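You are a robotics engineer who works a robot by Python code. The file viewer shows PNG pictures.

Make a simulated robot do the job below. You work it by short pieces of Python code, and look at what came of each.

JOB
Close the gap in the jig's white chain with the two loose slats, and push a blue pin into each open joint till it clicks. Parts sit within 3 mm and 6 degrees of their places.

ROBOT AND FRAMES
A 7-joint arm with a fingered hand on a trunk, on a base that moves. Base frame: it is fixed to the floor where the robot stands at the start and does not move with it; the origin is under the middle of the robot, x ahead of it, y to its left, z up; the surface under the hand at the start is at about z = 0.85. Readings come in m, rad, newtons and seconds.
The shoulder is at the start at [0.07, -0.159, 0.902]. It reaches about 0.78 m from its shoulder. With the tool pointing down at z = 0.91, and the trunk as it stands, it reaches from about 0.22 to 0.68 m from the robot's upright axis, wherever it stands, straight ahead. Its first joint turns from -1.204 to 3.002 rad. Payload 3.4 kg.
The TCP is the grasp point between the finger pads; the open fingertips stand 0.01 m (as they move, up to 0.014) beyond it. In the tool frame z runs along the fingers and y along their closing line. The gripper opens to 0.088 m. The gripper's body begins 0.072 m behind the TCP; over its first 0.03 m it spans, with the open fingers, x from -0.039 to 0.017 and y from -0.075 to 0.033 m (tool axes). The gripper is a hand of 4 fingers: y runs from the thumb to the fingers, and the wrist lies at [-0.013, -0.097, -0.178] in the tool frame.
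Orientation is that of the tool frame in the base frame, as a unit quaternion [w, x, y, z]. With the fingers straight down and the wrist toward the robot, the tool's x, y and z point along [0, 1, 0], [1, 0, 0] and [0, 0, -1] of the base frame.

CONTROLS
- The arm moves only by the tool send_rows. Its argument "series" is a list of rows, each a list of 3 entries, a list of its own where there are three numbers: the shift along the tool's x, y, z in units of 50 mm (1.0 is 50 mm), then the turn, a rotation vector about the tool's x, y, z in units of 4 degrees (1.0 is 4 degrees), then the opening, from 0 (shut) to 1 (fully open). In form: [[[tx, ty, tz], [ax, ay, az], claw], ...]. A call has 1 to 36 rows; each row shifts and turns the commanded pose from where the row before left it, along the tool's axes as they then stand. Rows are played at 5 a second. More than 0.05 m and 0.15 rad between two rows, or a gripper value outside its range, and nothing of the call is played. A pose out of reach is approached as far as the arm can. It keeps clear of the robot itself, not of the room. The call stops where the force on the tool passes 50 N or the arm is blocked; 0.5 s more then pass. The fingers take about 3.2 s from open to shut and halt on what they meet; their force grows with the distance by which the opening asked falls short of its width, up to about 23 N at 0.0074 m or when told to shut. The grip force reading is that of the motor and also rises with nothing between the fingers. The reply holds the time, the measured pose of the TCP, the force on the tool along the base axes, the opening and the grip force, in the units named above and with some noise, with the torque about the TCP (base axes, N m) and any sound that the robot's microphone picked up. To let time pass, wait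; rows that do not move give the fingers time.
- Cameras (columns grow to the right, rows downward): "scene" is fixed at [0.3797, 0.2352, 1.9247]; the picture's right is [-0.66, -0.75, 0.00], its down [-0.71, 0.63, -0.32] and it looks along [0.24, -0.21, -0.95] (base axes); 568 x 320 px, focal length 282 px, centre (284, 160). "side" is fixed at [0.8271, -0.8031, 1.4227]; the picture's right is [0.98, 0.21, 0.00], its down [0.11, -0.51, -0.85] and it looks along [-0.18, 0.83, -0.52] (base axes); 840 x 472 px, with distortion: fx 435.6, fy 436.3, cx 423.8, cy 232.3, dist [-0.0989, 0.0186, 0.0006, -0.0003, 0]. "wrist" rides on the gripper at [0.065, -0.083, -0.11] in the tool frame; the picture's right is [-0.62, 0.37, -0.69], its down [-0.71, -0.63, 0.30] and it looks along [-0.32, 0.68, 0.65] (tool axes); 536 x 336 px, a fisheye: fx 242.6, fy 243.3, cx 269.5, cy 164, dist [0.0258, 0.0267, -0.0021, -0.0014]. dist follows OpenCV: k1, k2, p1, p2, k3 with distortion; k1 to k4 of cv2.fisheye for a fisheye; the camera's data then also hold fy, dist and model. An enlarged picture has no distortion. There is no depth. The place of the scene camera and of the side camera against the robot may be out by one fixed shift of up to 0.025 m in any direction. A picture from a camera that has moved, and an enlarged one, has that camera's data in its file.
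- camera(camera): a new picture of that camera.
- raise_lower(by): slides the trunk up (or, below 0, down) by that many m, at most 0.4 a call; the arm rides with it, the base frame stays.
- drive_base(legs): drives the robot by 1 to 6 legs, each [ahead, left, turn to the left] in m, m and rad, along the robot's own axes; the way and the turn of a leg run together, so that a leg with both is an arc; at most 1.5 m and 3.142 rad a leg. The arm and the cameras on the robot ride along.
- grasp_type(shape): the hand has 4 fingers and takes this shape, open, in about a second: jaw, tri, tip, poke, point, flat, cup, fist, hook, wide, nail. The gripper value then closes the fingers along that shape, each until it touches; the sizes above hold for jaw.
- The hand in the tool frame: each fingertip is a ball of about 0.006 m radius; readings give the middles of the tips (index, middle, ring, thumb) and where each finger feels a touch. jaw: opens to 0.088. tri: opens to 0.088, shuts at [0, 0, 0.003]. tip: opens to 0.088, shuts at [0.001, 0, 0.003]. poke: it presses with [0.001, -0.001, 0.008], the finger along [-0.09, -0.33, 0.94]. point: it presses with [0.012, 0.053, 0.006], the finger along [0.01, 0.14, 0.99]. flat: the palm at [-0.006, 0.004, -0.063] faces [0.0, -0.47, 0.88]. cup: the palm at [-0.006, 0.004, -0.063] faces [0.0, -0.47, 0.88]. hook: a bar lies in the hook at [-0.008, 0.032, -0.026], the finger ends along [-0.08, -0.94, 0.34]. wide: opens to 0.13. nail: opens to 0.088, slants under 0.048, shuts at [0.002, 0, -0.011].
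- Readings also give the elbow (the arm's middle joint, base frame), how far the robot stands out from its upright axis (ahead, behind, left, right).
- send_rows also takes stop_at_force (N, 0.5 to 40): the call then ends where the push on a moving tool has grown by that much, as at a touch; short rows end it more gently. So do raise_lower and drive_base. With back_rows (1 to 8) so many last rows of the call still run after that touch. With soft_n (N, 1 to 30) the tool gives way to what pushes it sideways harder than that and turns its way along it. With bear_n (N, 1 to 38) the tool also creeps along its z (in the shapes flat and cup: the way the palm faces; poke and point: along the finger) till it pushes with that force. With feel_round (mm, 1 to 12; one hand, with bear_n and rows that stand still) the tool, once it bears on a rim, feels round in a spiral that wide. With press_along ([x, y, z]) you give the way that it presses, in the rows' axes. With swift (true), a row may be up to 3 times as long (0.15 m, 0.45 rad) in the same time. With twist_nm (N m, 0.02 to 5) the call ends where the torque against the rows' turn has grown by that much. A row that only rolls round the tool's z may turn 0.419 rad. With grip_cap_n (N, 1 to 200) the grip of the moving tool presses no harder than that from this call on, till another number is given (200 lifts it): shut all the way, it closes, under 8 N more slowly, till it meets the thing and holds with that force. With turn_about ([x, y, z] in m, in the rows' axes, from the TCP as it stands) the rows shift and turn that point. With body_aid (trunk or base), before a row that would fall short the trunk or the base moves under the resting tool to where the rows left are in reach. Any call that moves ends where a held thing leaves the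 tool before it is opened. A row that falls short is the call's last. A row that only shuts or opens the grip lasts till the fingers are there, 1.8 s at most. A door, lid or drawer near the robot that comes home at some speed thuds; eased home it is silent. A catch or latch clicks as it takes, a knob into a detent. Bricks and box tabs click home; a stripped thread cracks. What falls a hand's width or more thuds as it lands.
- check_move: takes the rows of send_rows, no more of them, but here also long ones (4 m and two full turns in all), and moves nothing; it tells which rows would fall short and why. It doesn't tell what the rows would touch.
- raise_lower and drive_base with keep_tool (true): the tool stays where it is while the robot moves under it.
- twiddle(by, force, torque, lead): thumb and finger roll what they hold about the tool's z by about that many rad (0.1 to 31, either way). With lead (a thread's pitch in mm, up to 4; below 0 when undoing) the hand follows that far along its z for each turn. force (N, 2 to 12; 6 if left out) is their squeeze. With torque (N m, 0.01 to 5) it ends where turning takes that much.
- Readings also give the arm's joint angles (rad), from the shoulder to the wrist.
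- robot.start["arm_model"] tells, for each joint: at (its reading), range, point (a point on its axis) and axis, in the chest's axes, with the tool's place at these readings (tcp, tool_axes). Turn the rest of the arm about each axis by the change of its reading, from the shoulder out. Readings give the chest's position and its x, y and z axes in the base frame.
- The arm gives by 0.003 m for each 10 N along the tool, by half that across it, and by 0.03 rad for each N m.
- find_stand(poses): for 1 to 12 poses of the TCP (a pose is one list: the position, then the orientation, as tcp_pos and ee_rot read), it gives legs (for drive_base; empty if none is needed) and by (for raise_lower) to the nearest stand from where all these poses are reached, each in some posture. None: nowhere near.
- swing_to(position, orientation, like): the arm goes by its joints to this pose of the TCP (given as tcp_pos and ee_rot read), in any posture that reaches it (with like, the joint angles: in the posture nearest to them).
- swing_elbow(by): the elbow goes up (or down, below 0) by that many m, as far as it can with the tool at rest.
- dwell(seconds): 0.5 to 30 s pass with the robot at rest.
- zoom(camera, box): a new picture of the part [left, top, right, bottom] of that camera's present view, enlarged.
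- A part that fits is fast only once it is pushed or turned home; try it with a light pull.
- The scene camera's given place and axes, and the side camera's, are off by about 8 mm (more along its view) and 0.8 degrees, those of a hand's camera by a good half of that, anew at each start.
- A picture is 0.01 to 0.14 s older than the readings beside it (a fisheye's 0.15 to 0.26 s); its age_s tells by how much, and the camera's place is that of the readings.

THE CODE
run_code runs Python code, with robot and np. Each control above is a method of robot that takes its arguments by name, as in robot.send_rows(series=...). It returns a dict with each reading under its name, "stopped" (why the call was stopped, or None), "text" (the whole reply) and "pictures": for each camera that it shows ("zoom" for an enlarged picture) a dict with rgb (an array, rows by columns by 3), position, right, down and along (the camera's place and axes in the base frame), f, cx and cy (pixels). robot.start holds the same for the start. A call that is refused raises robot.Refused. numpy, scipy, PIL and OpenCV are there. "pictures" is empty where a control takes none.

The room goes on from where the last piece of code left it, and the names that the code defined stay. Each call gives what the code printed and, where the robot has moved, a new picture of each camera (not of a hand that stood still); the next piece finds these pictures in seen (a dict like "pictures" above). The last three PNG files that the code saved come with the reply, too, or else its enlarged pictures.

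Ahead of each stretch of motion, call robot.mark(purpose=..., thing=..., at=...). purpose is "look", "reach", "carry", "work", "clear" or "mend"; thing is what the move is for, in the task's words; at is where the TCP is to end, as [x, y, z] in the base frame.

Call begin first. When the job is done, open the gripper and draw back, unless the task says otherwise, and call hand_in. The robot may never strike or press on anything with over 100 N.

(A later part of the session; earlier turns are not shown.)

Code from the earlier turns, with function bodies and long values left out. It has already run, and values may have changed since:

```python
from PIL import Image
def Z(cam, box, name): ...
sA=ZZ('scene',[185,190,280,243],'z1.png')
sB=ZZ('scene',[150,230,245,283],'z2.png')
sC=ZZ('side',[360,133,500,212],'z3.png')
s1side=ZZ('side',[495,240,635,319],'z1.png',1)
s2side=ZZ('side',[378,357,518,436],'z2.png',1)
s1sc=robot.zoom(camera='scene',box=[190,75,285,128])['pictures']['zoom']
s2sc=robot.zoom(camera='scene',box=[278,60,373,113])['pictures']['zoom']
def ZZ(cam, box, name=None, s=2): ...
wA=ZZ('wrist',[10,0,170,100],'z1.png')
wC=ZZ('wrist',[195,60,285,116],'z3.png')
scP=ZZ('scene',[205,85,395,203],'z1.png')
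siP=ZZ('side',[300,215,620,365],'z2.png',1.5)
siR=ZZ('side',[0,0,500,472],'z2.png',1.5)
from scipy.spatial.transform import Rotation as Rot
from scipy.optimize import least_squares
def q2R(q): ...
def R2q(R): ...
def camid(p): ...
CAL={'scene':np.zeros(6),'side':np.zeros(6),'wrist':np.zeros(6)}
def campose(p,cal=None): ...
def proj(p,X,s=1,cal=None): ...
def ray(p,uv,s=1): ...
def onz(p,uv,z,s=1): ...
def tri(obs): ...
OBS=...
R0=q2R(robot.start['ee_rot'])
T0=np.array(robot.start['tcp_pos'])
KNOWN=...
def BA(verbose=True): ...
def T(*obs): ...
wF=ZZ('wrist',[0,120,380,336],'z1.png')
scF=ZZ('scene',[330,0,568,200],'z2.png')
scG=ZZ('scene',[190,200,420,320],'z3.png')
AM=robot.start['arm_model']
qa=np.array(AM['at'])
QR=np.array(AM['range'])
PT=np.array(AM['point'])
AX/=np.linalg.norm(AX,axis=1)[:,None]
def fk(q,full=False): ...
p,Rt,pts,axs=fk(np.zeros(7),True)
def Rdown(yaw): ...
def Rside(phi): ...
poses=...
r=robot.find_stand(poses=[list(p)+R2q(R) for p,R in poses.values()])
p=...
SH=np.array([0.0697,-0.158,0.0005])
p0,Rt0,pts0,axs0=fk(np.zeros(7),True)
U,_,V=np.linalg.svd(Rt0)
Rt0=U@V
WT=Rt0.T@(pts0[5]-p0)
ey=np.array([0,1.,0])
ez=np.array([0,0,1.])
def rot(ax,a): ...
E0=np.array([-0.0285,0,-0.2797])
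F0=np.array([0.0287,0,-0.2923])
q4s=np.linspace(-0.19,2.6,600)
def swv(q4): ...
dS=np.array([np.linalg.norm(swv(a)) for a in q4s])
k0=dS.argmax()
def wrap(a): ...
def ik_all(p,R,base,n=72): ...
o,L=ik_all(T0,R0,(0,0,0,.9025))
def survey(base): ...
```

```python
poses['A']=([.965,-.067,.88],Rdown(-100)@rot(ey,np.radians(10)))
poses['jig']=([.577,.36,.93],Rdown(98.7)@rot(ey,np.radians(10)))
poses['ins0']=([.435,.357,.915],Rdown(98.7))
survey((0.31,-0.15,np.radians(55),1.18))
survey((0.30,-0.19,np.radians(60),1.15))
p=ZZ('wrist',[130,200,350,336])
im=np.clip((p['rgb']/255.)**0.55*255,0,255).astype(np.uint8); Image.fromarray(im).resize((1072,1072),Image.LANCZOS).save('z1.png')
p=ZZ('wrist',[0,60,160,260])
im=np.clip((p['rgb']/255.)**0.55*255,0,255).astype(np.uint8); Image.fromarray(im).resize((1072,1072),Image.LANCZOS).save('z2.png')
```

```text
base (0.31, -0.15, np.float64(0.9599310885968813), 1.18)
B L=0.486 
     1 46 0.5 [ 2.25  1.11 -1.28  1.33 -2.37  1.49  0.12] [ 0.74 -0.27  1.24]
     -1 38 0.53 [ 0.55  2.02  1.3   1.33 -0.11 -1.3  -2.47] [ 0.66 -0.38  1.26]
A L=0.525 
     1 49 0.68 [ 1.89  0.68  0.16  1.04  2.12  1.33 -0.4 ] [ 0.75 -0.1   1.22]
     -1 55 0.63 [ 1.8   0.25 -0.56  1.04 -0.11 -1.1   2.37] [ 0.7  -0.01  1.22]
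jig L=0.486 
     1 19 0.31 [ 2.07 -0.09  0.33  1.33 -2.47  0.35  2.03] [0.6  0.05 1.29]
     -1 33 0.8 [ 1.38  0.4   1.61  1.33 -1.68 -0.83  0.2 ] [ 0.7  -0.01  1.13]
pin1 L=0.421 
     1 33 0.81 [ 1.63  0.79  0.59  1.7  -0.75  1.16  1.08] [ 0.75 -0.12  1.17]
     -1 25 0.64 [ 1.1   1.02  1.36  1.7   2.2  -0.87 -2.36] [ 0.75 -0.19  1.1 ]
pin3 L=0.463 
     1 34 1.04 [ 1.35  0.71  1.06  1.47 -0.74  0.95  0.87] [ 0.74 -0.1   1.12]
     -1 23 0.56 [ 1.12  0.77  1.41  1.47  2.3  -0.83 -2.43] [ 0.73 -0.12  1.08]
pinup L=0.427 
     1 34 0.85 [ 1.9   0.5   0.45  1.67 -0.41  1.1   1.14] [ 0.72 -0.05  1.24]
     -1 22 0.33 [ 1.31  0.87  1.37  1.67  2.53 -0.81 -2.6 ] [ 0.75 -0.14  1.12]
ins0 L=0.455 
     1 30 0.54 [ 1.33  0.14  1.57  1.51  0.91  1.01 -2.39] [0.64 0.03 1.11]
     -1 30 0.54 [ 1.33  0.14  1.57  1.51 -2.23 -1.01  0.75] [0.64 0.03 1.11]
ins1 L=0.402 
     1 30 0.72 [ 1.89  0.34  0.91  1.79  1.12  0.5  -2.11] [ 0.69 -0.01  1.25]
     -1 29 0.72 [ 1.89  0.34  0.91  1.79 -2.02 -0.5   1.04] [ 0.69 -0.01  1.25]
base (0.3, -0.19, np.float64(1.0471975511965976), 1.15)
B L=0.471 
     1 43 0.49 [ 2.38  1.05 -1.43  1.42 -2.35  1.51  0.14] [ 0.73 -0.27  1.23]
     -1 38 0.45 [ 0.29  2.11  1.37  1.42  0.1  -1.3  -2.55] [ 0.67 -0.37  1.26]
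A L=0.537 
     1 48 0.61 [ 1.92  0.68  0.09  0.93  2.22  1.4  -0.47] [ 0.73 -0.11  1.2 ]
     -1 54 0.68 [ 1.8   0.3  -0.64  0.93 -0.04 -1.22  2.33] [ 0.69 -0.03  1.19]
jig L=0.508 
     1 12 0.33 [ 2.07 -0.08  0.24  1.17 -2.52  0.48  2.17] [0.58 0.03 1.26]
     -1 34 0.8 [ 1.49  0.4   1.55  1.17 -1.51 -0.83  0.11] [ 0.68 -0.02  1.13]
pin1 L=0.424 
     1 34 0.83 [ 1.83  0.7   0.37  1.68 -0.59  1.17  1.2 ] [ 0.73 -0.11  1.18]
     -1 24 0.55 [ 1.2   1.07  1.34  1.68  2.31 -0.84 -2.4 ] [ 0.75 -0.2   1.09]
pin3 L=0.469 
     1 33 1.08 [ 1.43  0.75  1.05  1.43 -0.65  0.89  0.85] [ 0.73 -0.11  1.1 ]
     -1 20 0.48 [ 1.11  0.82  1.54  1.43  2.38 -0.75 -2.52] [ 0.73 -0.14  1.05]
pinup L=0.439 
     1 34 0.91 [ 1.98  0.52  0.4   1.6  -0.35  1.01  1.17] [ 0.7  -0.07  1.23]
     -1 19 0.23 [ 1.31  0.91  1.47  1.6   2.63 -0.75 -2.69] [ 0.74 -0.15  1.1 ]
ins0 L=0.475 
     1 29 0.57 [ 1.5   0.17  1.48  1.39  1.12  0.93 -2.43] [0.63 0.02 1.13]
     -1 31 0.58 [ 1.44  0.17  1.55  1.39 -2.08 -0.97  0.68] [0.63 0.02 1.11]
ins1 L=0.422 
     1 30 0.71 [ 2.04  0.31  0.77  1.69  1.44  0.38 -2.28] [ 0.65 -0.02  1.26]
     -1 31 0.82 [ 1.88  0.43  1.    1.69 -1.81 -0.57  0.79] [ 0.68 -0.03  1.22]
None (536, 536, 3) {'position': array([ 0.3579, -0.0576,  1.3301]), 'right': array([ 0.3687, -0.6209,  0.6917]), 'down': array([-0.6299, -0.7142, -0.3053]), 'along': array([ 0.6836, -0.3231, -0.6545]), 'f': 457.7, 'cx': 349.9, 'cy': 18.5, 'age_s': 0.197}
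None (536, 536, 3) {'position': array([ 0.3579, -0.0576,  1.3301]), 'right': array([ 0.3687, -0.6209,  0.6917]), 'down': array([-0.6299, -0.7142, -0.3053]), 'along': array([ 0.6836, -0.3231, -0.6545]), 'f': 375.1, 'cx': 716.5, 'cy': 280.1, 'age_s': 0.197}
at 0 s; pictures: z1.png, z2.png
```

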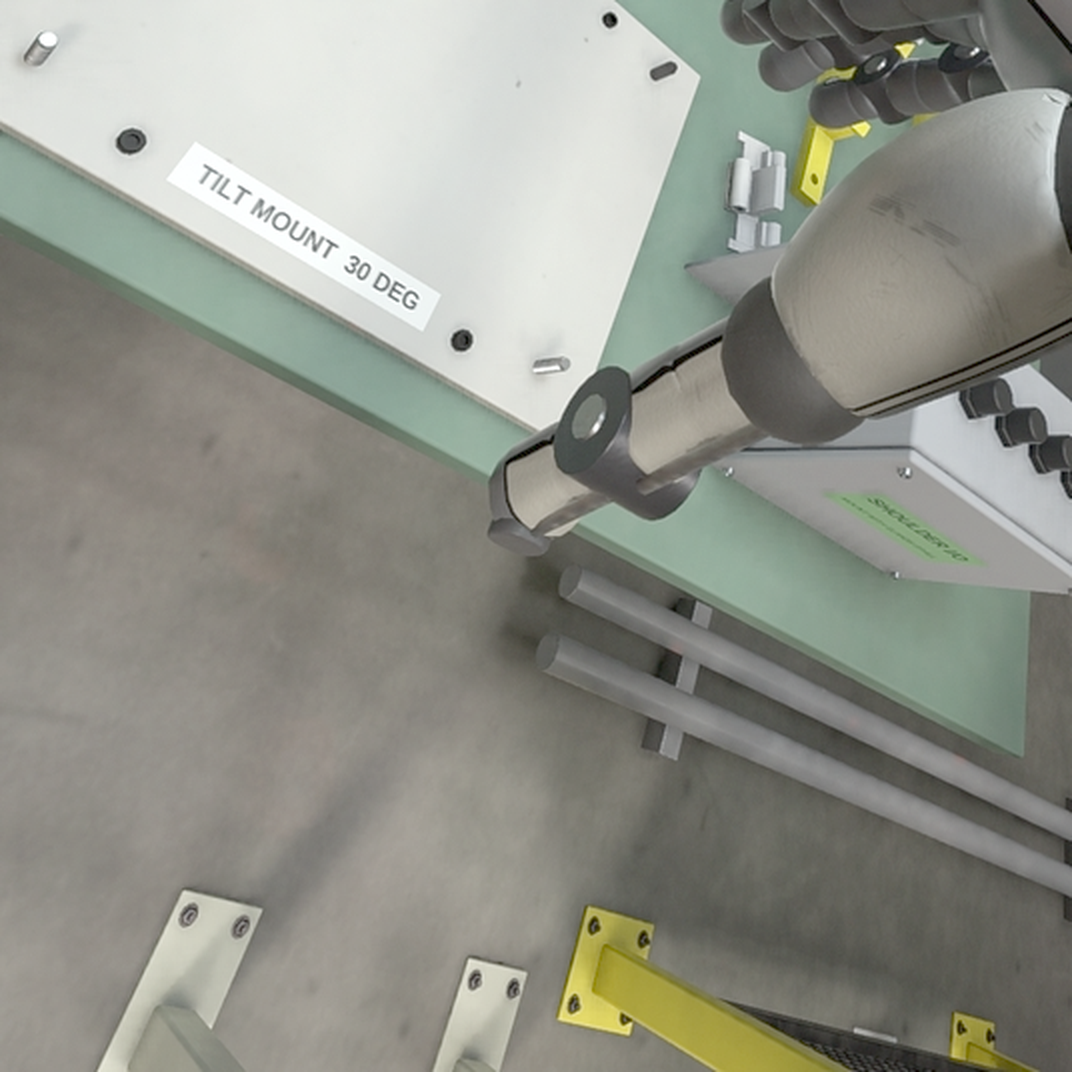

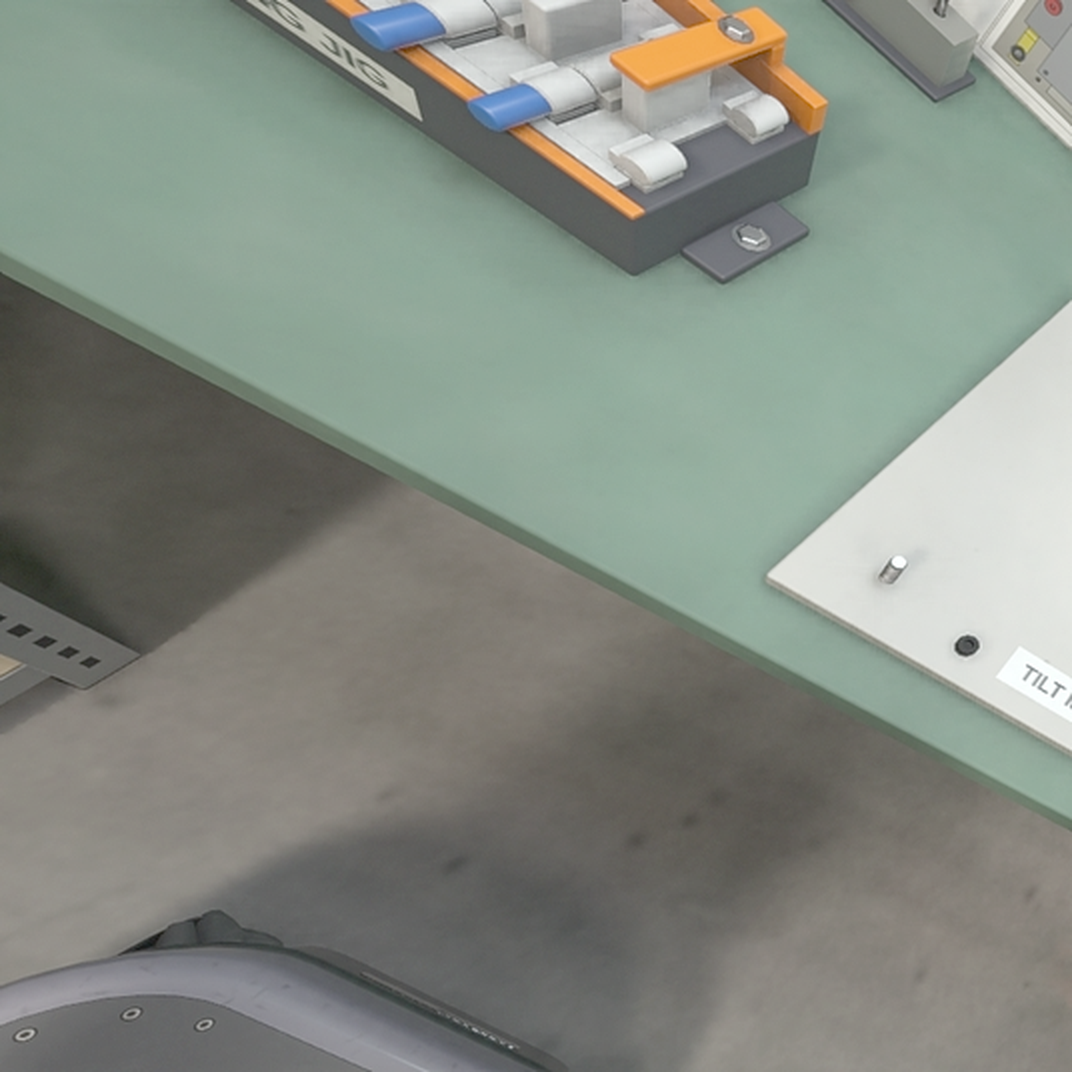

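```python
def brief(r):
    print('stopped:',r['stopped']); print(r['text'])
robot.mark(purpose='reach',thing='loose slat beside the terminal box',at=[0.775,-0.395,0.88])
r=robot.raise_lower(by=0.27,keep_tool=True); brief(r)
if r['chest position'][2]>1.12:
    r=robot.drive_base(legs=[[0.2046,-0.2823,0.96]]); brief(r)
last=r
```

```text
stopped: None
time_s: 4.4
tcp_pos: [0.4398, -0.124, 1.2182]
ee_rot: [-0.001, 0.707, 0.707, 0.0]
contact_force: [0.7, -0.7, 0.6]
ft_torque: [0.01, 0.0, 0.03]
width: 0.0877
grasp_force: 0.0
shape: jaw
fingertips: [[0.0048, 0.0487, 0.002], [-0.0085, 0.0494, 0.0025], [-0.0222, 0.0498, 0.0001], [0.0003, -0.0506, 0.0009]]
joint angles: [2.58, 0.929, 1.199, 2.002, 1.737, 1.414, -2.121]
elbow: [0.1792, -0.3673, 1.3245]
trunk travel left (down, up): [-0.794, 0.046]
robot x, y, heading: [0.0002, 0.0016, 0.0]
stands out: [0.505, 0.225, 0.226, 0.439]
chest position: [0.0006, -0.0014, 1.1692]
chest axes: [[1.0, 0.0, -0.0002], [0.0, 1.0, 0.0012], [0.0002, -0.0012, 1.0]]
stopped: None
time_s: 7.6
tcp_pos: [0.655, 0.1412, 1.2194]
ee_rot: [-0.001, 0.3, 0.954, -0.001]
contact_force: [0.6, -0.1, -0.7]
ft_torque: [0.0, 0.01, 0.0]
width: 0.0877
grasp_force: 0.1
shape: jaw
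fingertips: [[0.0048, 0.0487, 0.002], [-0.0085, 0.0494, 0.0025], [-0.0222, 0.0498, 0.0001], [0.0003, -0.0506, 0.0009]]
joint angles: [2.581, 0.929, 1.199, 2.004, 1.738, 1.415, -2.121]
elbow: [0.704, -0.2128, 1.3255]
trunk travel left (down, up): [-0.793, 0.047]
robot x, y, heading: [0.298, -0.1482, 0.962]
stands out: [0.505, 0.23, 0.26, 0.439]
chest position: [0.301, -0.1493, 1.171]
chest axes: [[0.5737, 0.8191, -0.0006], [-0.8191, 0.5737, 0.0015], [0.0016, -0.0004, 1.0]]
at 8 s; pictures: scene, wrist, side
```

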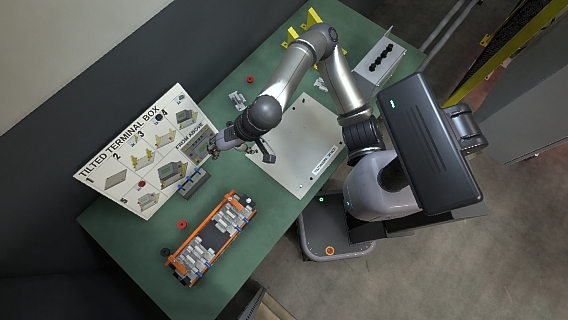

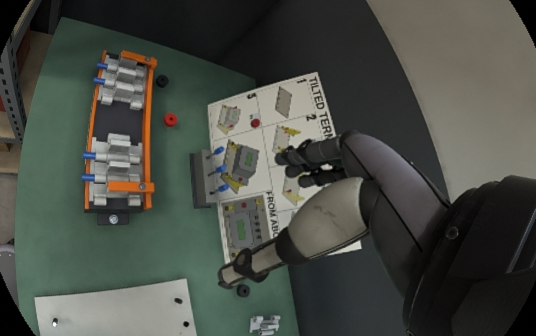

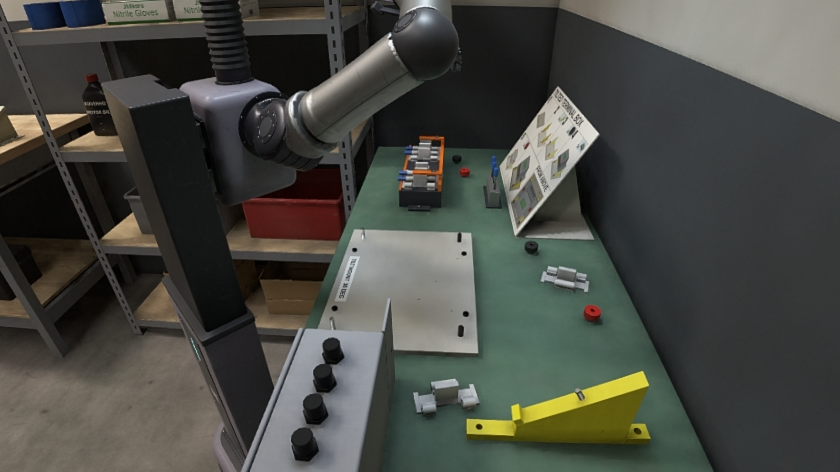

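```python
st1=last
w1A=ZZ('wrist',[70,125,175,230],'z1.png')
w1B=ZZ('wrist',[85,40,185,135],'z2.png')
w1C=ZZ('wrist',[155,135,295,336],'z3.png')
w1D=ZZ('wrist',[180,140,255,215])
```

```text
z1.png (536, 536, 3) {'position': array([0.5534, 0.1101, 1.3307]), 'right': array([ 0.7212, -0.0548,  0.6906]), 'down': array([ 0.2229, -0.9256, -0.3062]), 'along': array([ 0.656 ,  0.3746, -0.6552]), 'f': 822.8, 'cx': 872.1, 'cy': 207.5, 'age_s': 0.201}
z2.png (536, 536, 3) {'position': array([0.5534, 0.1101, 1.3307]), 'right': array([ 0.7212, -0.0548,  0.6906]), 'down': array([ 0.2229, -0.9256, -0.3062]), 'along': array([ 0.656 ,  0.3746, -0.6552]), 'f': 823.4, 'cx': 834.9, 'cy': 598.9, 'age_s': 0.201}
z3.png (536, 536, 3) {'position': array([0.5534, 0.1101, 1.3307]), 'right': array([ 0.7212, -0.0548,  0.6906]), 'down': array([ 0.2229, -0.9256, -0.3062]), 'along': array([ 0.656 ,  0.3746, -0.6552]), 'f': 520.0, 'cx': 392.1, 'cy': 66.6, 'age_s': 0.201}
None (536, 536, 3) {'position': array([0.5534, 0.1101, 1.3307]), 'right': array([ 0.7212, -0.0548,  0.6906]), 'down': array([ 0.2229, -0.9256, -0.3062]), 'along': array([ 0.656 ,  0.3746, -0.6552]), 'f': 1620.4, 'cx': 632.5, 'cy': 171.5, 'age_s': 0.201}
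at 8 s; pictures: z1.png, z2.png, z3.png
```

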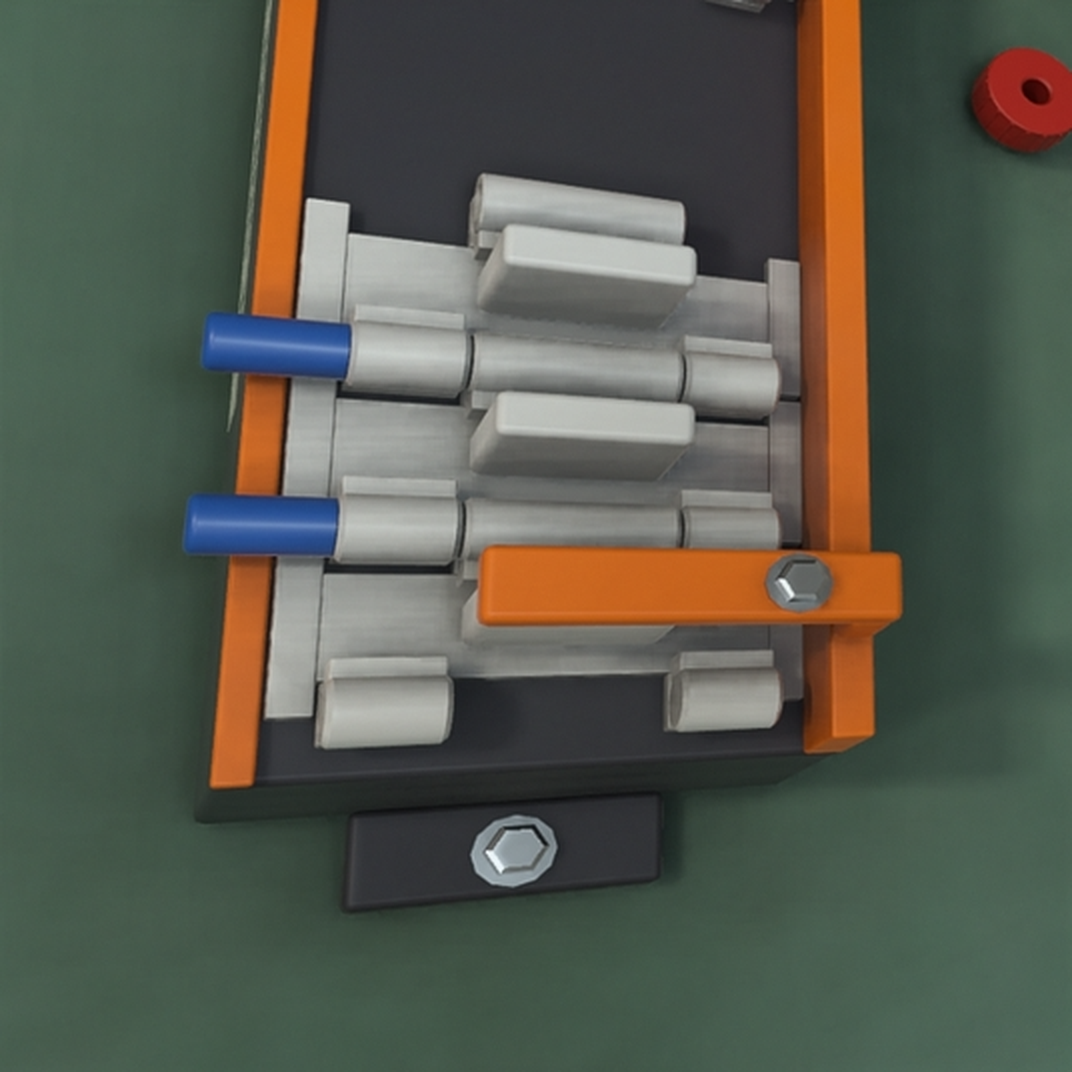

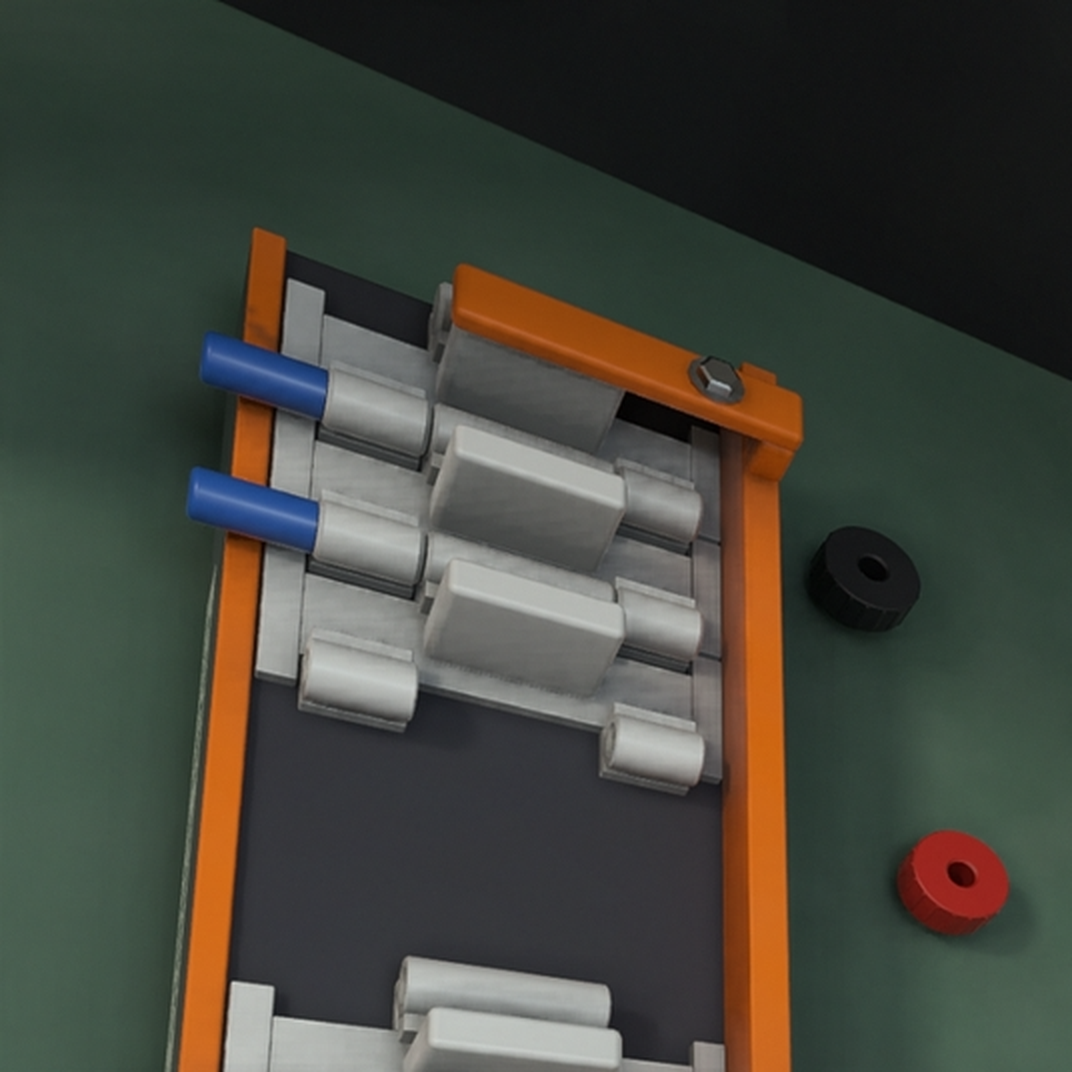

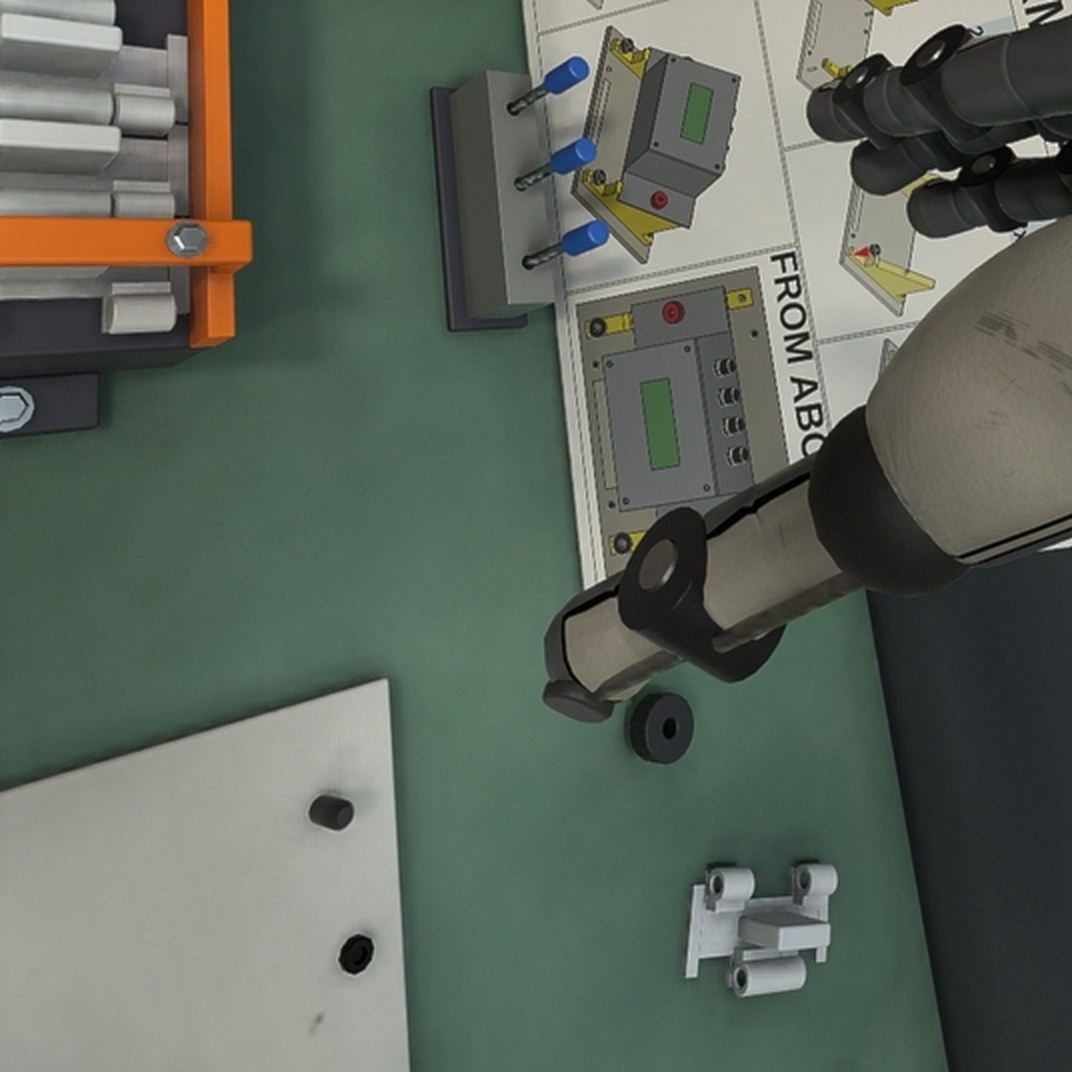

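```python
Image.fromarray(w1D['rgb']).resize((1072,1072),Image.LANCZOS).save('z1.png')
def add(n,p,s,uv): OBS.setdefault(n,[]).append((p,s,uv))
add('boltB',w1A,2,(517,848)); add('boltN',w1A,2,(805,577)); add('nutR2',w1A,2,(1037,91)); add('nutR2',w1B,2,(962,874)); add('boltF',w1B,2,(719,372))
add('P1',w1C,2,(387,679)); add('S1',w1C,2,(360,954)); add('nutK',w1C,2,(670,728))
add('nutK2',w1B,2,(873,568)); add('nutK2',sB,2,(176,266)); add('nutK2',sC,2,(1162,290))
add('rail1',w1A,2,(211,786)); add('rail1',sA,2,(854,249)); add('rail1',sC,2,(467,684))
add('rail2',w1A,2,(252,784)); add('rail2',sA,2,(839,236)); add('rail2',sC,2,(493,684))
add('runN',w1A,2,(307,198)); add('runN',w1B,2,(232,982)); add('runN',sA,2,(551,565)); add('runN',sC,2,(552,450)); add('runN',wA,2,(363,769))
add('runF',w1B,2,(256,671)); add('runF',sB,2,(781,303)); add('runF',sC,2,(581,324))
add('tabA',s1side,1,(427,172)); add('tabA',s1sc,2,(566,266)); add('tabA',wC,2,(616,521)); add('tabA',w1C,2,(805,937))
VO={}
def vkey(p): return tuple(np.round(np.r_[p['position'],p['along']],4))
def campose(p,cal=None):
    cal=cal or CAL
    cid=camid(p); c=cal[cid]
    if '_R' not in p:
        R=np.array([p['right'],p['down'],p['along']]).T
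        U,_,V=np.linalg.svd(R); p['_R']=U@V; p['_k']=vkey(p)
    R=p['_R']
    if cid=='wrist' and p['_k'] in cal: c=c+cal[p['_k']]
    return np.array(p['position'])+R@c[:3], R@Rot.from_rotvec(c[3:]).as_matrix()
GR=[['P1','P2','P3','D1','D2','D3'],['S1','S2','S3','S4'],['nutK','nutR','nutR2','nutK2'],['boltN','boltF'],['pin1','pin2','pin3'],['runN','runF']]
def BA(verbose=True):
    names=[n for n in OBS if len(OBS[n])>1]
    keys=['scene','side','wrist']
    for n in names:
        for p,s,uv in OBS[n]:
            if camid(p)=='wrist' and vkey(p) not in keys: keys.append(vkey(p))
    nk=len(keys)*6
    x0=np.concatenate([CAL.get(k,np.zeros(6)) for k in keys]+[tri(OBS[n]) for n in names])
    sg=[[.018]*3+[.012]*3]*2+[[.004]*3+[.007]*3]+[([.002]*3+[.003]*3 if k==vkey(wA) else [.0005]*3+[.0015]*3) for k in keys[3:]]
    sg=np.concatenate(sg)
    pics={}
    for i,n in enumerate(names):
        for p,s,uv in OBS[n]: pics.setdefault(id(p),[p,[],[]]); pics[id(p)][1].append(i); pics[id(p)][2].append(np.array(uv)/s)
    def res(x):
        cal=dict(zip(keys,x[:nk].reshape(-1,6))); PP=x[nk:].reshape(-1,3); P=dict(zip(names,PP))
        r=[x[:nk]/sg]
        for p,ii,uv in pics.values(): r.append(((proj(p,PP[ii],1,cal)-np.array(uv))/0.6).ravel())
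        for X,p,s,uv,g in KNOWN:
            d=np.linalg.norm(X-p['position']); r.append((proj(p,X,s,cal)-uv)/s/p['f']*d/g)
        for grp in GR:
            z=np.array([P[g][2] for g in grp if g in P]); r.append((z-z.mean())/.0003)
        return np.concatenate(r)
    s=least_squares(res,x0,loss='soft_l1',x_scale=0.01); x=s.x
    CAL.update(dict(zip(keys,x[:nk].reshape(-1,6)))); P=dict(zip(names,x[nk:].reshape(-1,3)))
    if verbose:
        for k in keys: print(k if isinstance(k,str) else np.array(k[:3]),CAL[k])
        print(s.cost)
        for n in names: print(n,P[n],np.round([np.linalg.norm(proj(p,P[n],s_)-uv) for p,s_,uv in OBS[n]],1))
    return P
P=BA(); print(np.linalg.norm(P['boltN']-P['boltF'])/7)
base=(0.301,-0.1493,0.9599,1.171)
q_now=np.array(last['joint angles'])
RB=Rdown(112.5)@rot(ey,np.radians(10))
o,L=ik_all([.79,-.385,0.98],RB,base)
oo=sorted([x for x in o if x[0]>0.25],key=lambda x:np.linalg.norm(x[1]-q_now))
for m,q,e in oo[:14]: print(round(m,2),np.round(q,2),np.round(e,2),np.linalg.norm(q-q_now).round(2))
```

```text
scene [ 0.0102 -0.0061  0.0078  0.0065  0.0152  0.0013]
side [ 0.0055  0.0172 -0.0124 -0.0051 -0.001   0.0024]
wrist [-0.0013 -0.0026 -0.0092 -0.0041 -0.0018  0.0045]
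[ 0.3579 -0.0576  1.3301] [ 0.0005  0.0002  0.0007 -0.0006  0.0024  0.0013]
[0.5534 0.1101 1.3307] [-0.0001 -0.     -0.0001 -0.     -0.0006 -0.0001]
29.107329923809527
P1 [0.7625 0.0678 0.8608] [1.5 0.4 1.3 1. ]
P2 [0.4818 0.0269 0.8607] [1.4 0.9 0.8]
P3 [ 0.8188 -0.3077  0.8606] [2.  0.6 0.9]
S1 [ 0.7575 -0.0253  0.8651] [0.4 0.6 0.4 1. ]
S2 [ 0.5145 -0.0608  0.8652] [0.  0.4 0.4]
S3 [ 0.786  -0.2185  0.8651] [0.8 0.  0.7]
S4 [ 0.5431 -0.2541  0.8651] [0.5 0.1 0.3]
D1 [ 0.7142 -0.1325  0.861 ] [0.7 0.7 0.9]
D2 [ 0.6923 -0.1933  0.8609] [0.2 0.2 0.3]
D3 [ 0.7588 -0.2132  0.8609] [0.6 0.3 0.3]
nutK [0.9046 0.031  0.8709] [0.3 0.2 0.2 0.5]
nutR [ 1.018  -0.1715  0.8711] [0.6 0.2 0.7]
boltB [0.611  0.1735 0.8624] [0.7 1.3 2.5 1.3]
boltN [0.6408 0.2219 0.9461] [1.8 0.7 0.9 1.6]
boltF [0.6013 0.4858 0.9462] [0.2 0.4 0.4 0.4]
nutR2 [0.7027 0.4106 0.871 ] [0.3 0.5 2.9 0.5 0.4]
pin1 [0.8028 0.2475 0.9552] [0.1 0.5 1.5]
pin2 [0.7957 0.2858 0.9553] [0.5 0.3 0.7]
pin3 [0.791  0.3268 0.9551] [0.3 0.6 1.6]
nutK2 [0.6639 0.5107 0.871 ] [0.4 0.4 0.1]
rail1 [0.5552 0.1781 0.9013] [0.8 0.7 1.1]
rail2 [0.5611 0.1789 0.9015] [0.9 1.  0.8]
runN [0.5438 0.3028 0.9027] [0.8 0.6 1.4 0.5 2.5]
runF [0.5323 0.3798 0.9029] [0.7 0.4 0.8]
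tabA [ 0.9757 -0.0685  0.8846] [1.  0.9 2.  0.8]
0.0381166324082256
0.27 [1.3  2.24 1.51 1.35 2.34 1.74 1.25] [ 0.58 -0.44  1.21] 3.97
0.31 [1.21 2.24 1.52 1.35 2.41 1.7  1.21] [ 0.58 -0.44  1.22] 3.97
0.33 [1.12 2.24 1.52 1.35 2.47 1.66 1.17] [ 0.59 -0.43  1.24] 3.98
0.32 [1.03 2.24 1.52 1.35 2.54 1.63 1.13] [ 0.59 -0.43  1.25] 3.99
0.26 [0.94 2.23 1.53 1.35 2.61 1.6  1.08] [ 0.6  -0.42  1.26] 4.0
0.34 [ 0.58  2.22  1.54  1.35 -0.26 -1.52 -2.25] [ 0.62 -0.39  1.29] 4.34
0.34 [ 0.67  2.23  1.54  1.35 -0.33 -1.54 -2.2 ] [ 0.61 -0.4   1.29] 4.34
0.34 [ 0.49  2.22  1.55  1.35 -0.19 -1.51 -2.31] [ 0.63 -0.38  1.3 ] 4.35
0.34 [ 0.76  2.23  1.53  1.35 -0.4  -1.56 -2.15] [ 0.61 -0.4   1.28] 4.35
0.34 [ 0.4   2.22  1.55  1.35 -0.11 -1.5  -2.36] [ 0.63 -0.37  1.31] 4.36
0.34 [ 0.85  2.23  1.53  1.35 -0.47 -1.58 -2.1 ] [ 0.6  -0.41  1.27] 4.36
0.34 [ 0.31  2.22  1.56  1.35 -0.04 -1.5  -2.41] [ 0.64 -0.36  1.31] 4.37
0.33 [ 0.94  2.23  1.53  1.35 -0.54 -1.6  -2.06] [ 0.6  -0.42  1.26] 4.38
0.34 [ 0.22  2.22  1.56  1.35  0.03 -1.5  -2.46] [ 0.65 -0.35  1.31] 4.4
at 8 s; pictures: z1.png
```

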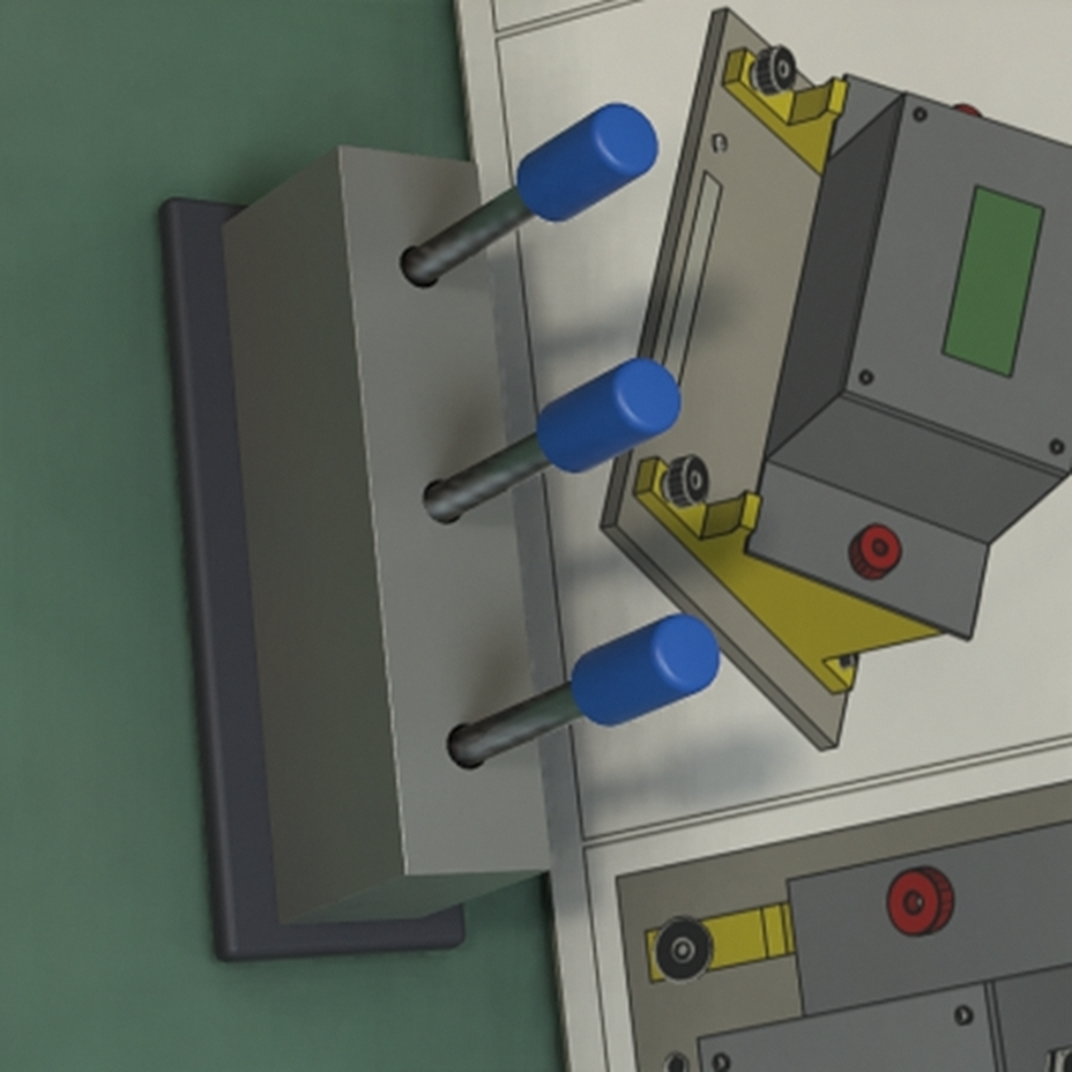

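```python
add('pin3',w1D,2,(624,139)); add('pin2',w1D,2,(648,396)); add('pin1',w1D,2,(686,654))
add('tabB',s2side,1,(408,160)); add('tabB',s2sc,2,(577,265))
add('b1',s2side,1,(217,210)); add('b1',s2sc,2,(664,403))
add('b2',s2side,1,(237,330)); add('b2',s2sc,2,(703,330))
add('b3',s2side,1,(562,159)); add('b3',s2sc,2,(426,305))
add('b4',s2side,1,(601,273)); add('b4',s2sc,2,(465,232))
add('yh',s2side,1,(600,415)); add('yh',s2sc,2,(552,136))
P=BA(False); print({k:P[k] for k in ['tabB','b1','b2','b3','b4','pin1','pin2','pin3']})
d=P['b3']+P['b4']-P['b1']-P['b2']; print(np.degrees(np.arctan2(d[1],d[0])))
print('box flange',tri([(s2sc,2,(779,891-640)),(siP,1.5,(350,383))]),tri([(s2sc,2,(896,763-640)),(siP,1.5,(326,510))]))
print('wall',onz(siR,(820,240),.85,1.5),onz(siR,(1070,710),.85,1.5))
def fkw(q,base):
    p,R,pts,_=fk(q,True); Rb=rot(ez,base[2]); t=np.array([base[0],base[1],base[3]])
    return Rb@p+t,Rb@R,pts@Rb.T+t
def swingsim(q0,q1,n=11):
    for t in np.linspace(0,1,n):
        p,R,pts=fkw(q0+(q1-q0)*t,base); print(round(t,1),'tcp',np.round(p,3),'z',np.round(R[:,2],2),'cam',np.round(p+R@[.065,-.083,-.11],3),'wr',np.round(pts[5],3),'el',np.round(pts[3],3))
hovB=P['tabB']+[0.008,0.003,0.06]
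o,L=ik_all(hovB,RB,base)
oo=sorted([x for x in o if x[0]>0.3 and x[1][5]<0],key=lambda x:np.linalg.norm(x[1]-q_now))
for m,q,e in oo[:10]: print(round(m,2),np.round(q,2),np.round(e,2),np.linalg.norm(q-q_now).round(2))
swingsim(q_now,oo[0][1])
```

```text
{'tabB': array([ 0.7805, -0.4016,  0.8856]), 'b1': array([ 0.7299, -0.4029,  0.854 ]), 'b2': array([ 0.7428, -0.4363,  0.8529]), 'b3': array([ 0.818 , -0.367 ,  0.8532]), 'b4': array([ 0.832 , -0.4002,  0.8525]), 'pin1': array([0.8035, 0.2469, 0.9549]), 'pin2': array([0.7964, 0.2854, 0.955 ]), 'pin3': array([0.7917, 0.3264, 0.9548])}
22.11267608311093
box flange [ 0.6916 -0.3755  1.0146] [ 0.7008 -0.4385  1.0143]
wall [0.9816 0.6896 0.85  ] [ 1.1579 -0.4658  0.85  ]
0.42 [ 0.63  2.15  1.44  1.29 -0.26 -1.49 -2.31] [ 0.63 -0.39  1.27] 4.28
0.41 [ 0.73  2.16  1.43  1.29 -0.33 -1.5  -2.26] [ 0.62 -0.4   1.27] 4.28
0.42 [ 0.53  2.14  1.45  1.29 -0.18 -1.48 -2.36] [ 0.64 -0.38  1.28] 4.28
0.4 [ 0.82  2.16  1.42  1.29 -0.41 -1.52 -2.22] [ 0.62 -0.41  1.26] 4.29
0.43 [ 0.44  2.14  1.47  1.29 -0.11 -1.47 -2.41] [ 0.64 -0.37  1.28] 4.3
0.39 [ 0.92  2.17  1.41  1.29 -0.48 -1.54 -2.17] [ 0.61 -0.41  1.25] 4.31
0.43 [ 0.34  2.13  1.48  1.29 -0.03 -1.47 -2.47] [ 0.65 -0.36  1.29] 4.32
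0.38 [ 1.01  2.18  1.4   1.29 -0.55 -1.57 -2.13] [ 0.6  -0.42  1.24] 4.33
0.44 [ 0.24  2.13  1.5   1.29  0.04 -1.47 -2.52] [ 0.66 -0.35  1.29] 4.34
0.38 [ 1.1   2.19  1.4   1.29 -0.62 -1.6  -2.08] [ 0.6  -0.43  1.23] 4.36
0.0 tcp [0.653 0.141 1.221] z [ 0. -0. -1.] cam [0.552 0.111 1.331] wr [0.608 0.055 1.399] el [ 0.703 -0.213  1.326]
0.1 tcp [0.713 0.191 1.204] z [-0.07  0.25 -0.97] cam [0.62  0.133 1.31 ] wr [0.68  0.063 1.357] el [ 0.726 -0.217  1.283]
0.2 tcp [0.787 0.213 1.178] z [-0.05  0.45 -0.89] cam [0.691 0.137 1.269] wr [0.747 0.056 1.301] el [ 0.738 -0.232  1.242]
0.3 tcp [0.86  0.202 1.14 ] z [ 0.04  0.58 -0.82] cam [0.755 0.118 1.211] wr [0.806 0.031 1.235] el [ 0.74  -0.254  1.206]
0.4 tcp [0.92  0.163 1.091] z [ 0.15  0.63 -0.76] cam [0.805 0.077 1.142] wr [ 0.852 -0.013  1.166] el [ 0.733 -0.282  1.18 ]
0.5 tcp [0.957 0.101 1.038] z [ 0.25  0.63 -0.74] cam [0.838 0.012 1.071] wr [ 0.883 -0.077  1.103] el [ 0.72  -0.313  1.166]
0.6 tcp [0.965 0.023 0.984] z [ 0.3   0.59 -0.75] cam [ 0.851 -0.075  1.009] wr [ 0.899 -0.155  1.055] el [ 0.701 -0.343  1.165]
0.7 tcp [ 0.948 -0.068  0.937] z [ 0.28  0.51 -0.81] cam [ 0.847 -0.178  0.968] wr [ 0.901 -0.242  1.03 ] el [ 0.681 -0.369  1.177]
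0.8 tcp [ 0.908 -0.173  0.905] z [ 0.2   0.39 -0.9 ] cam [ 0.83  -0.292  0.959] wr [ 0.894 -0.331  1.032] el [ 0.661 -0.387  1.201]
0.9 tcp [ 0.852 -0.287  0.903] z [ 0.05  0.19 -0.98] cam [ 0.805 -0.402  0.991] wr [ 0.88  -0.41   1.062] el [ 0.643 -0.395  1.235]
1.0 tcp [ 0.789 -0.399  0.946] z [-0.16 -0.07 -0.98] cam [ 0.779 -0.493  1.066] wr [ 0.866 -0.472  1.119] el [ 0.629 -0.391  1.274]
at 8 s; pictures: none, as the robot has not moved
```

```python
res=[]
for z in (1.0,1.04,1.08):
  for y in (-0.38,-0.30,-0.2):
    for yaw in (112,90,70):
        Rr=Rdown(yaw)@rot(ey,np.radians(10)); pp=np.array([0.79,y,z])
        o,L=ik_all(pp,Rr,base,36)
        for m,q,e in o:
            if m<0.2 or q[5]>0 or q[2]<0: continue
            W=[fkw(q_now+(q-q_now)*t,base) for t in np.linspace(0,1,13)]
            ps=np.array([w[0] for w in W]); ln=np.linalg.norm(np.diff(ps,axis=0),axis=1).sum()
            u=(ps[-1]-ps[0]); u/=np.linalg.norm(u); dev=np.linalg.norm(np.cross(ps-ps[0],u),axis=1).max()
            res.append((ln+np.linalg.norm(pp-hovB),dev,ps[:,2].min(),ps[:,0].max(),z,y,yaw,m,q))
res.sort(key=lambda x:x[0])
for y in (-0.38,-0.30,-0.2):
    for x in [r for r in res if r[5]==y][:6]: print(np.round(x[:8],3),np.round(x[8],2))
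    print()
```

```text
[ 0.99   0.287  0.975  0.969  1.    -0.38  90.     0.202] [ 0.83  2.36  1.5   1.44 -0.29 -1.41 -1.86]
[ 0.994  0.292  0.957  0.964  1.    -0.38  90.     0.211] [ 0.66  2.35  1.49  1.44 -0.14 -1.38 -1.97]
[ 1.001  0.298  0.937  0.956  1.    -0.38  90.     0.221] [ 0.49  2.34  1.48  1.44  0.02 -1.38 -2.09]
[  1.007   0.283   0.975   0.962   1.     -0.38  112.      0.302] [ 0.87  2.26  1.59  1.37 -0.48 -1.61 -2.05]
[  1.008   0.289   0.964   0.964   1.     -0.38  112.      0.3  ] [ 0.69  2.27  1.59  1.37 -0.35 -1.57 -2.15]
[  1.01    0.278   0.985   0.957   1.     -0.38  112.      0.303] [ 1.04  2.26  1.58  1.37 -0.62 -1.67 -1.96]

[  0.935   0.246   0.988   0.924   1.     -0.3   112.      0.289] [ 0.75  2.28  1.74  1.6  -0.42 -1.44 -1.89]
[  0.935   0.253   0.979   0.928   1.     -0.3   112.      0.267] [ 0.55  2.3   1.76  1.6  -0.28 -1.39 -2.01]
[  0.938   0.24    0.997   0.916   1.     -0.3   112.      0.308] [ 0.94  2.26  1.7   1.6  -0.55 -1.49 -1.78]
[  0.94    0.26    0.966   0.929   1.     -0.3   112.      0.241] [ 0.37  2.32  1.78  1.6  -0.13 -1.37 -2.13]
[  0.947   0.236   1.      0.904   1.     -0.3   112.      0.323] [ 1.14  2.24  1.67  1.6  -0.68 -1.56 -1.68]
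[  0.948   0.267   0.951   0.926   1.     -0.3   112.      0.214] [ 0.19  2.35  1.79  1.6   0.02 -1.36 -2.25]

[ 0.874  0.209  1.     0.894  1.    -0.2   90.     0.215] [ 0.59  2.35  1.88  1.9  -0.22 -0.99 -1.53]
[ 0.878  0.206  1.     0.887  1.    -0.2   90.     0.256] [ 0.79  2.31  1.83  1.9  -0.41 -1.03 -1.37]
[ 0.883  0.205  1.04   0.887  1.04  -0.2   90.     0.208] [ 0.82  2.36  1.92  1.88 -0.42 -1.13 -1.29]
[ 0.887  0.202  1.     0.876  1.    -0.2   90.     0.289] [ 1.    2.28  1.77  1.9  -0.58 -1.1  -1.24]
[ 0.893  0.202  1.04   0.872  1.04  -0.2   90.     0.255] [ 1.02  2.31  1.88  1.88 -0.58 -1.2  -1.16]
[  0.897   0.216   0.999   0.895   1.     -0.2   112.      0.307] [ 0.45  2.26  2.02  1.77 -0.26 -1.22 -1.77]
at 8 s; pictures: none, as the robot has not moved
```

```python
CMD={'p':np.array(last['tcp_pos']),'R':q2R(last['ee_rot']),'g':1.0}
def rows_from(poses,start=None):
    p,R=start or (CMD['p'],CMD['R']); rows=[]
    for p1,R1,g in poses:
        rows.append([(R.T@(np.array(p1)-p)/0.05).tolist(),(Rot.from_matrix(R.T@R1).as_rotvec()/np.radians(4)).tolist(),float(g)]); p,R=np.array(p1),R1
    return rows
def Ryt(yaw,tilt): return Rdown(yaw)@rot(ey,np.radians(tilt))
def lin(p0,p1,y0,y1,t0,t1,n): return [(np.array(p0)+(np.array(p1)-p0)*s,Ryt(y0+(y1-y0)*s,t0+(t1-t0)*s),1.0) for s in np.linspace(0,1,n+1)[1:]]
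hovA=P['tabA']+[0,0,0.06]; hovJ=np.array([.585,.35,1.0])
print(robot.check_move(series=rows_from(lin(CMD['p'],hovB,55,112,0,10,20)))['text'])
print(robot.check_move(series=rows_from(lin(CMD['p'],hovA,55,-100,0,10,12)+lin(hovA,hovJ,-100,98.7,10,10,16)+lin(hovJ,hovJ-[0,0,.075],98.7,98.7,10,10,2)))['text'])
print(robot.check_move(series=rows_from(lin(CMD['p'],hovA,55,-100,0,10,8)+lin(hovA,hovJ,-100,98.7,10,10,12)+lin(hovJ,hovB,98.7,112,10,10,14)))['text'])
```

```text
would fall short: row 9, 10, 11, 12, 13, 14, 15, 16, 17, 18, 19, 20 (row 9: joint 1, 7 at its end (1 is at the shoulder); short by 0.028 m and 0.052 rad; another posture of the arm reaches the last pose; with body_aid the robot looks for a place from which the rows are in reach)
fingertips at the last pose, as now bent (base frame): [[0.762, -0.354, 0.945], [0.775, -0.348, 0.941], [0.788, -0.343, 0.942], [0.804, -0.444, 0.945]]
every row is in reach
fingertips at the last pose, as now bent (base frame): [[0.571, 0.399, 0.926], [0.584, 0.402, 0.922], [0.598, 0.404, 0.923], [0.59, 0.302, 0.925]]
would fall short: row 24, 25, 26, 27, 28, 29, 30, 31, 32, 33, 34 (row 24: joint 7 at its end (1 is at the shoulder); short by 0.041 m and 0.017 rad; another posture of the arm reaches the last pose; with body_aid the robot looks for a place from which the rows are in reach)
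fingertips at the last pose, as now bent (base frame): [[0.763, -0.354, 0.944], [0.775, -0.348, 0.941], [0.788, -0.343, 0.941], [0.804, -0.444, 0.944]]
at 8 s; pictures: scene, wrist, side
```

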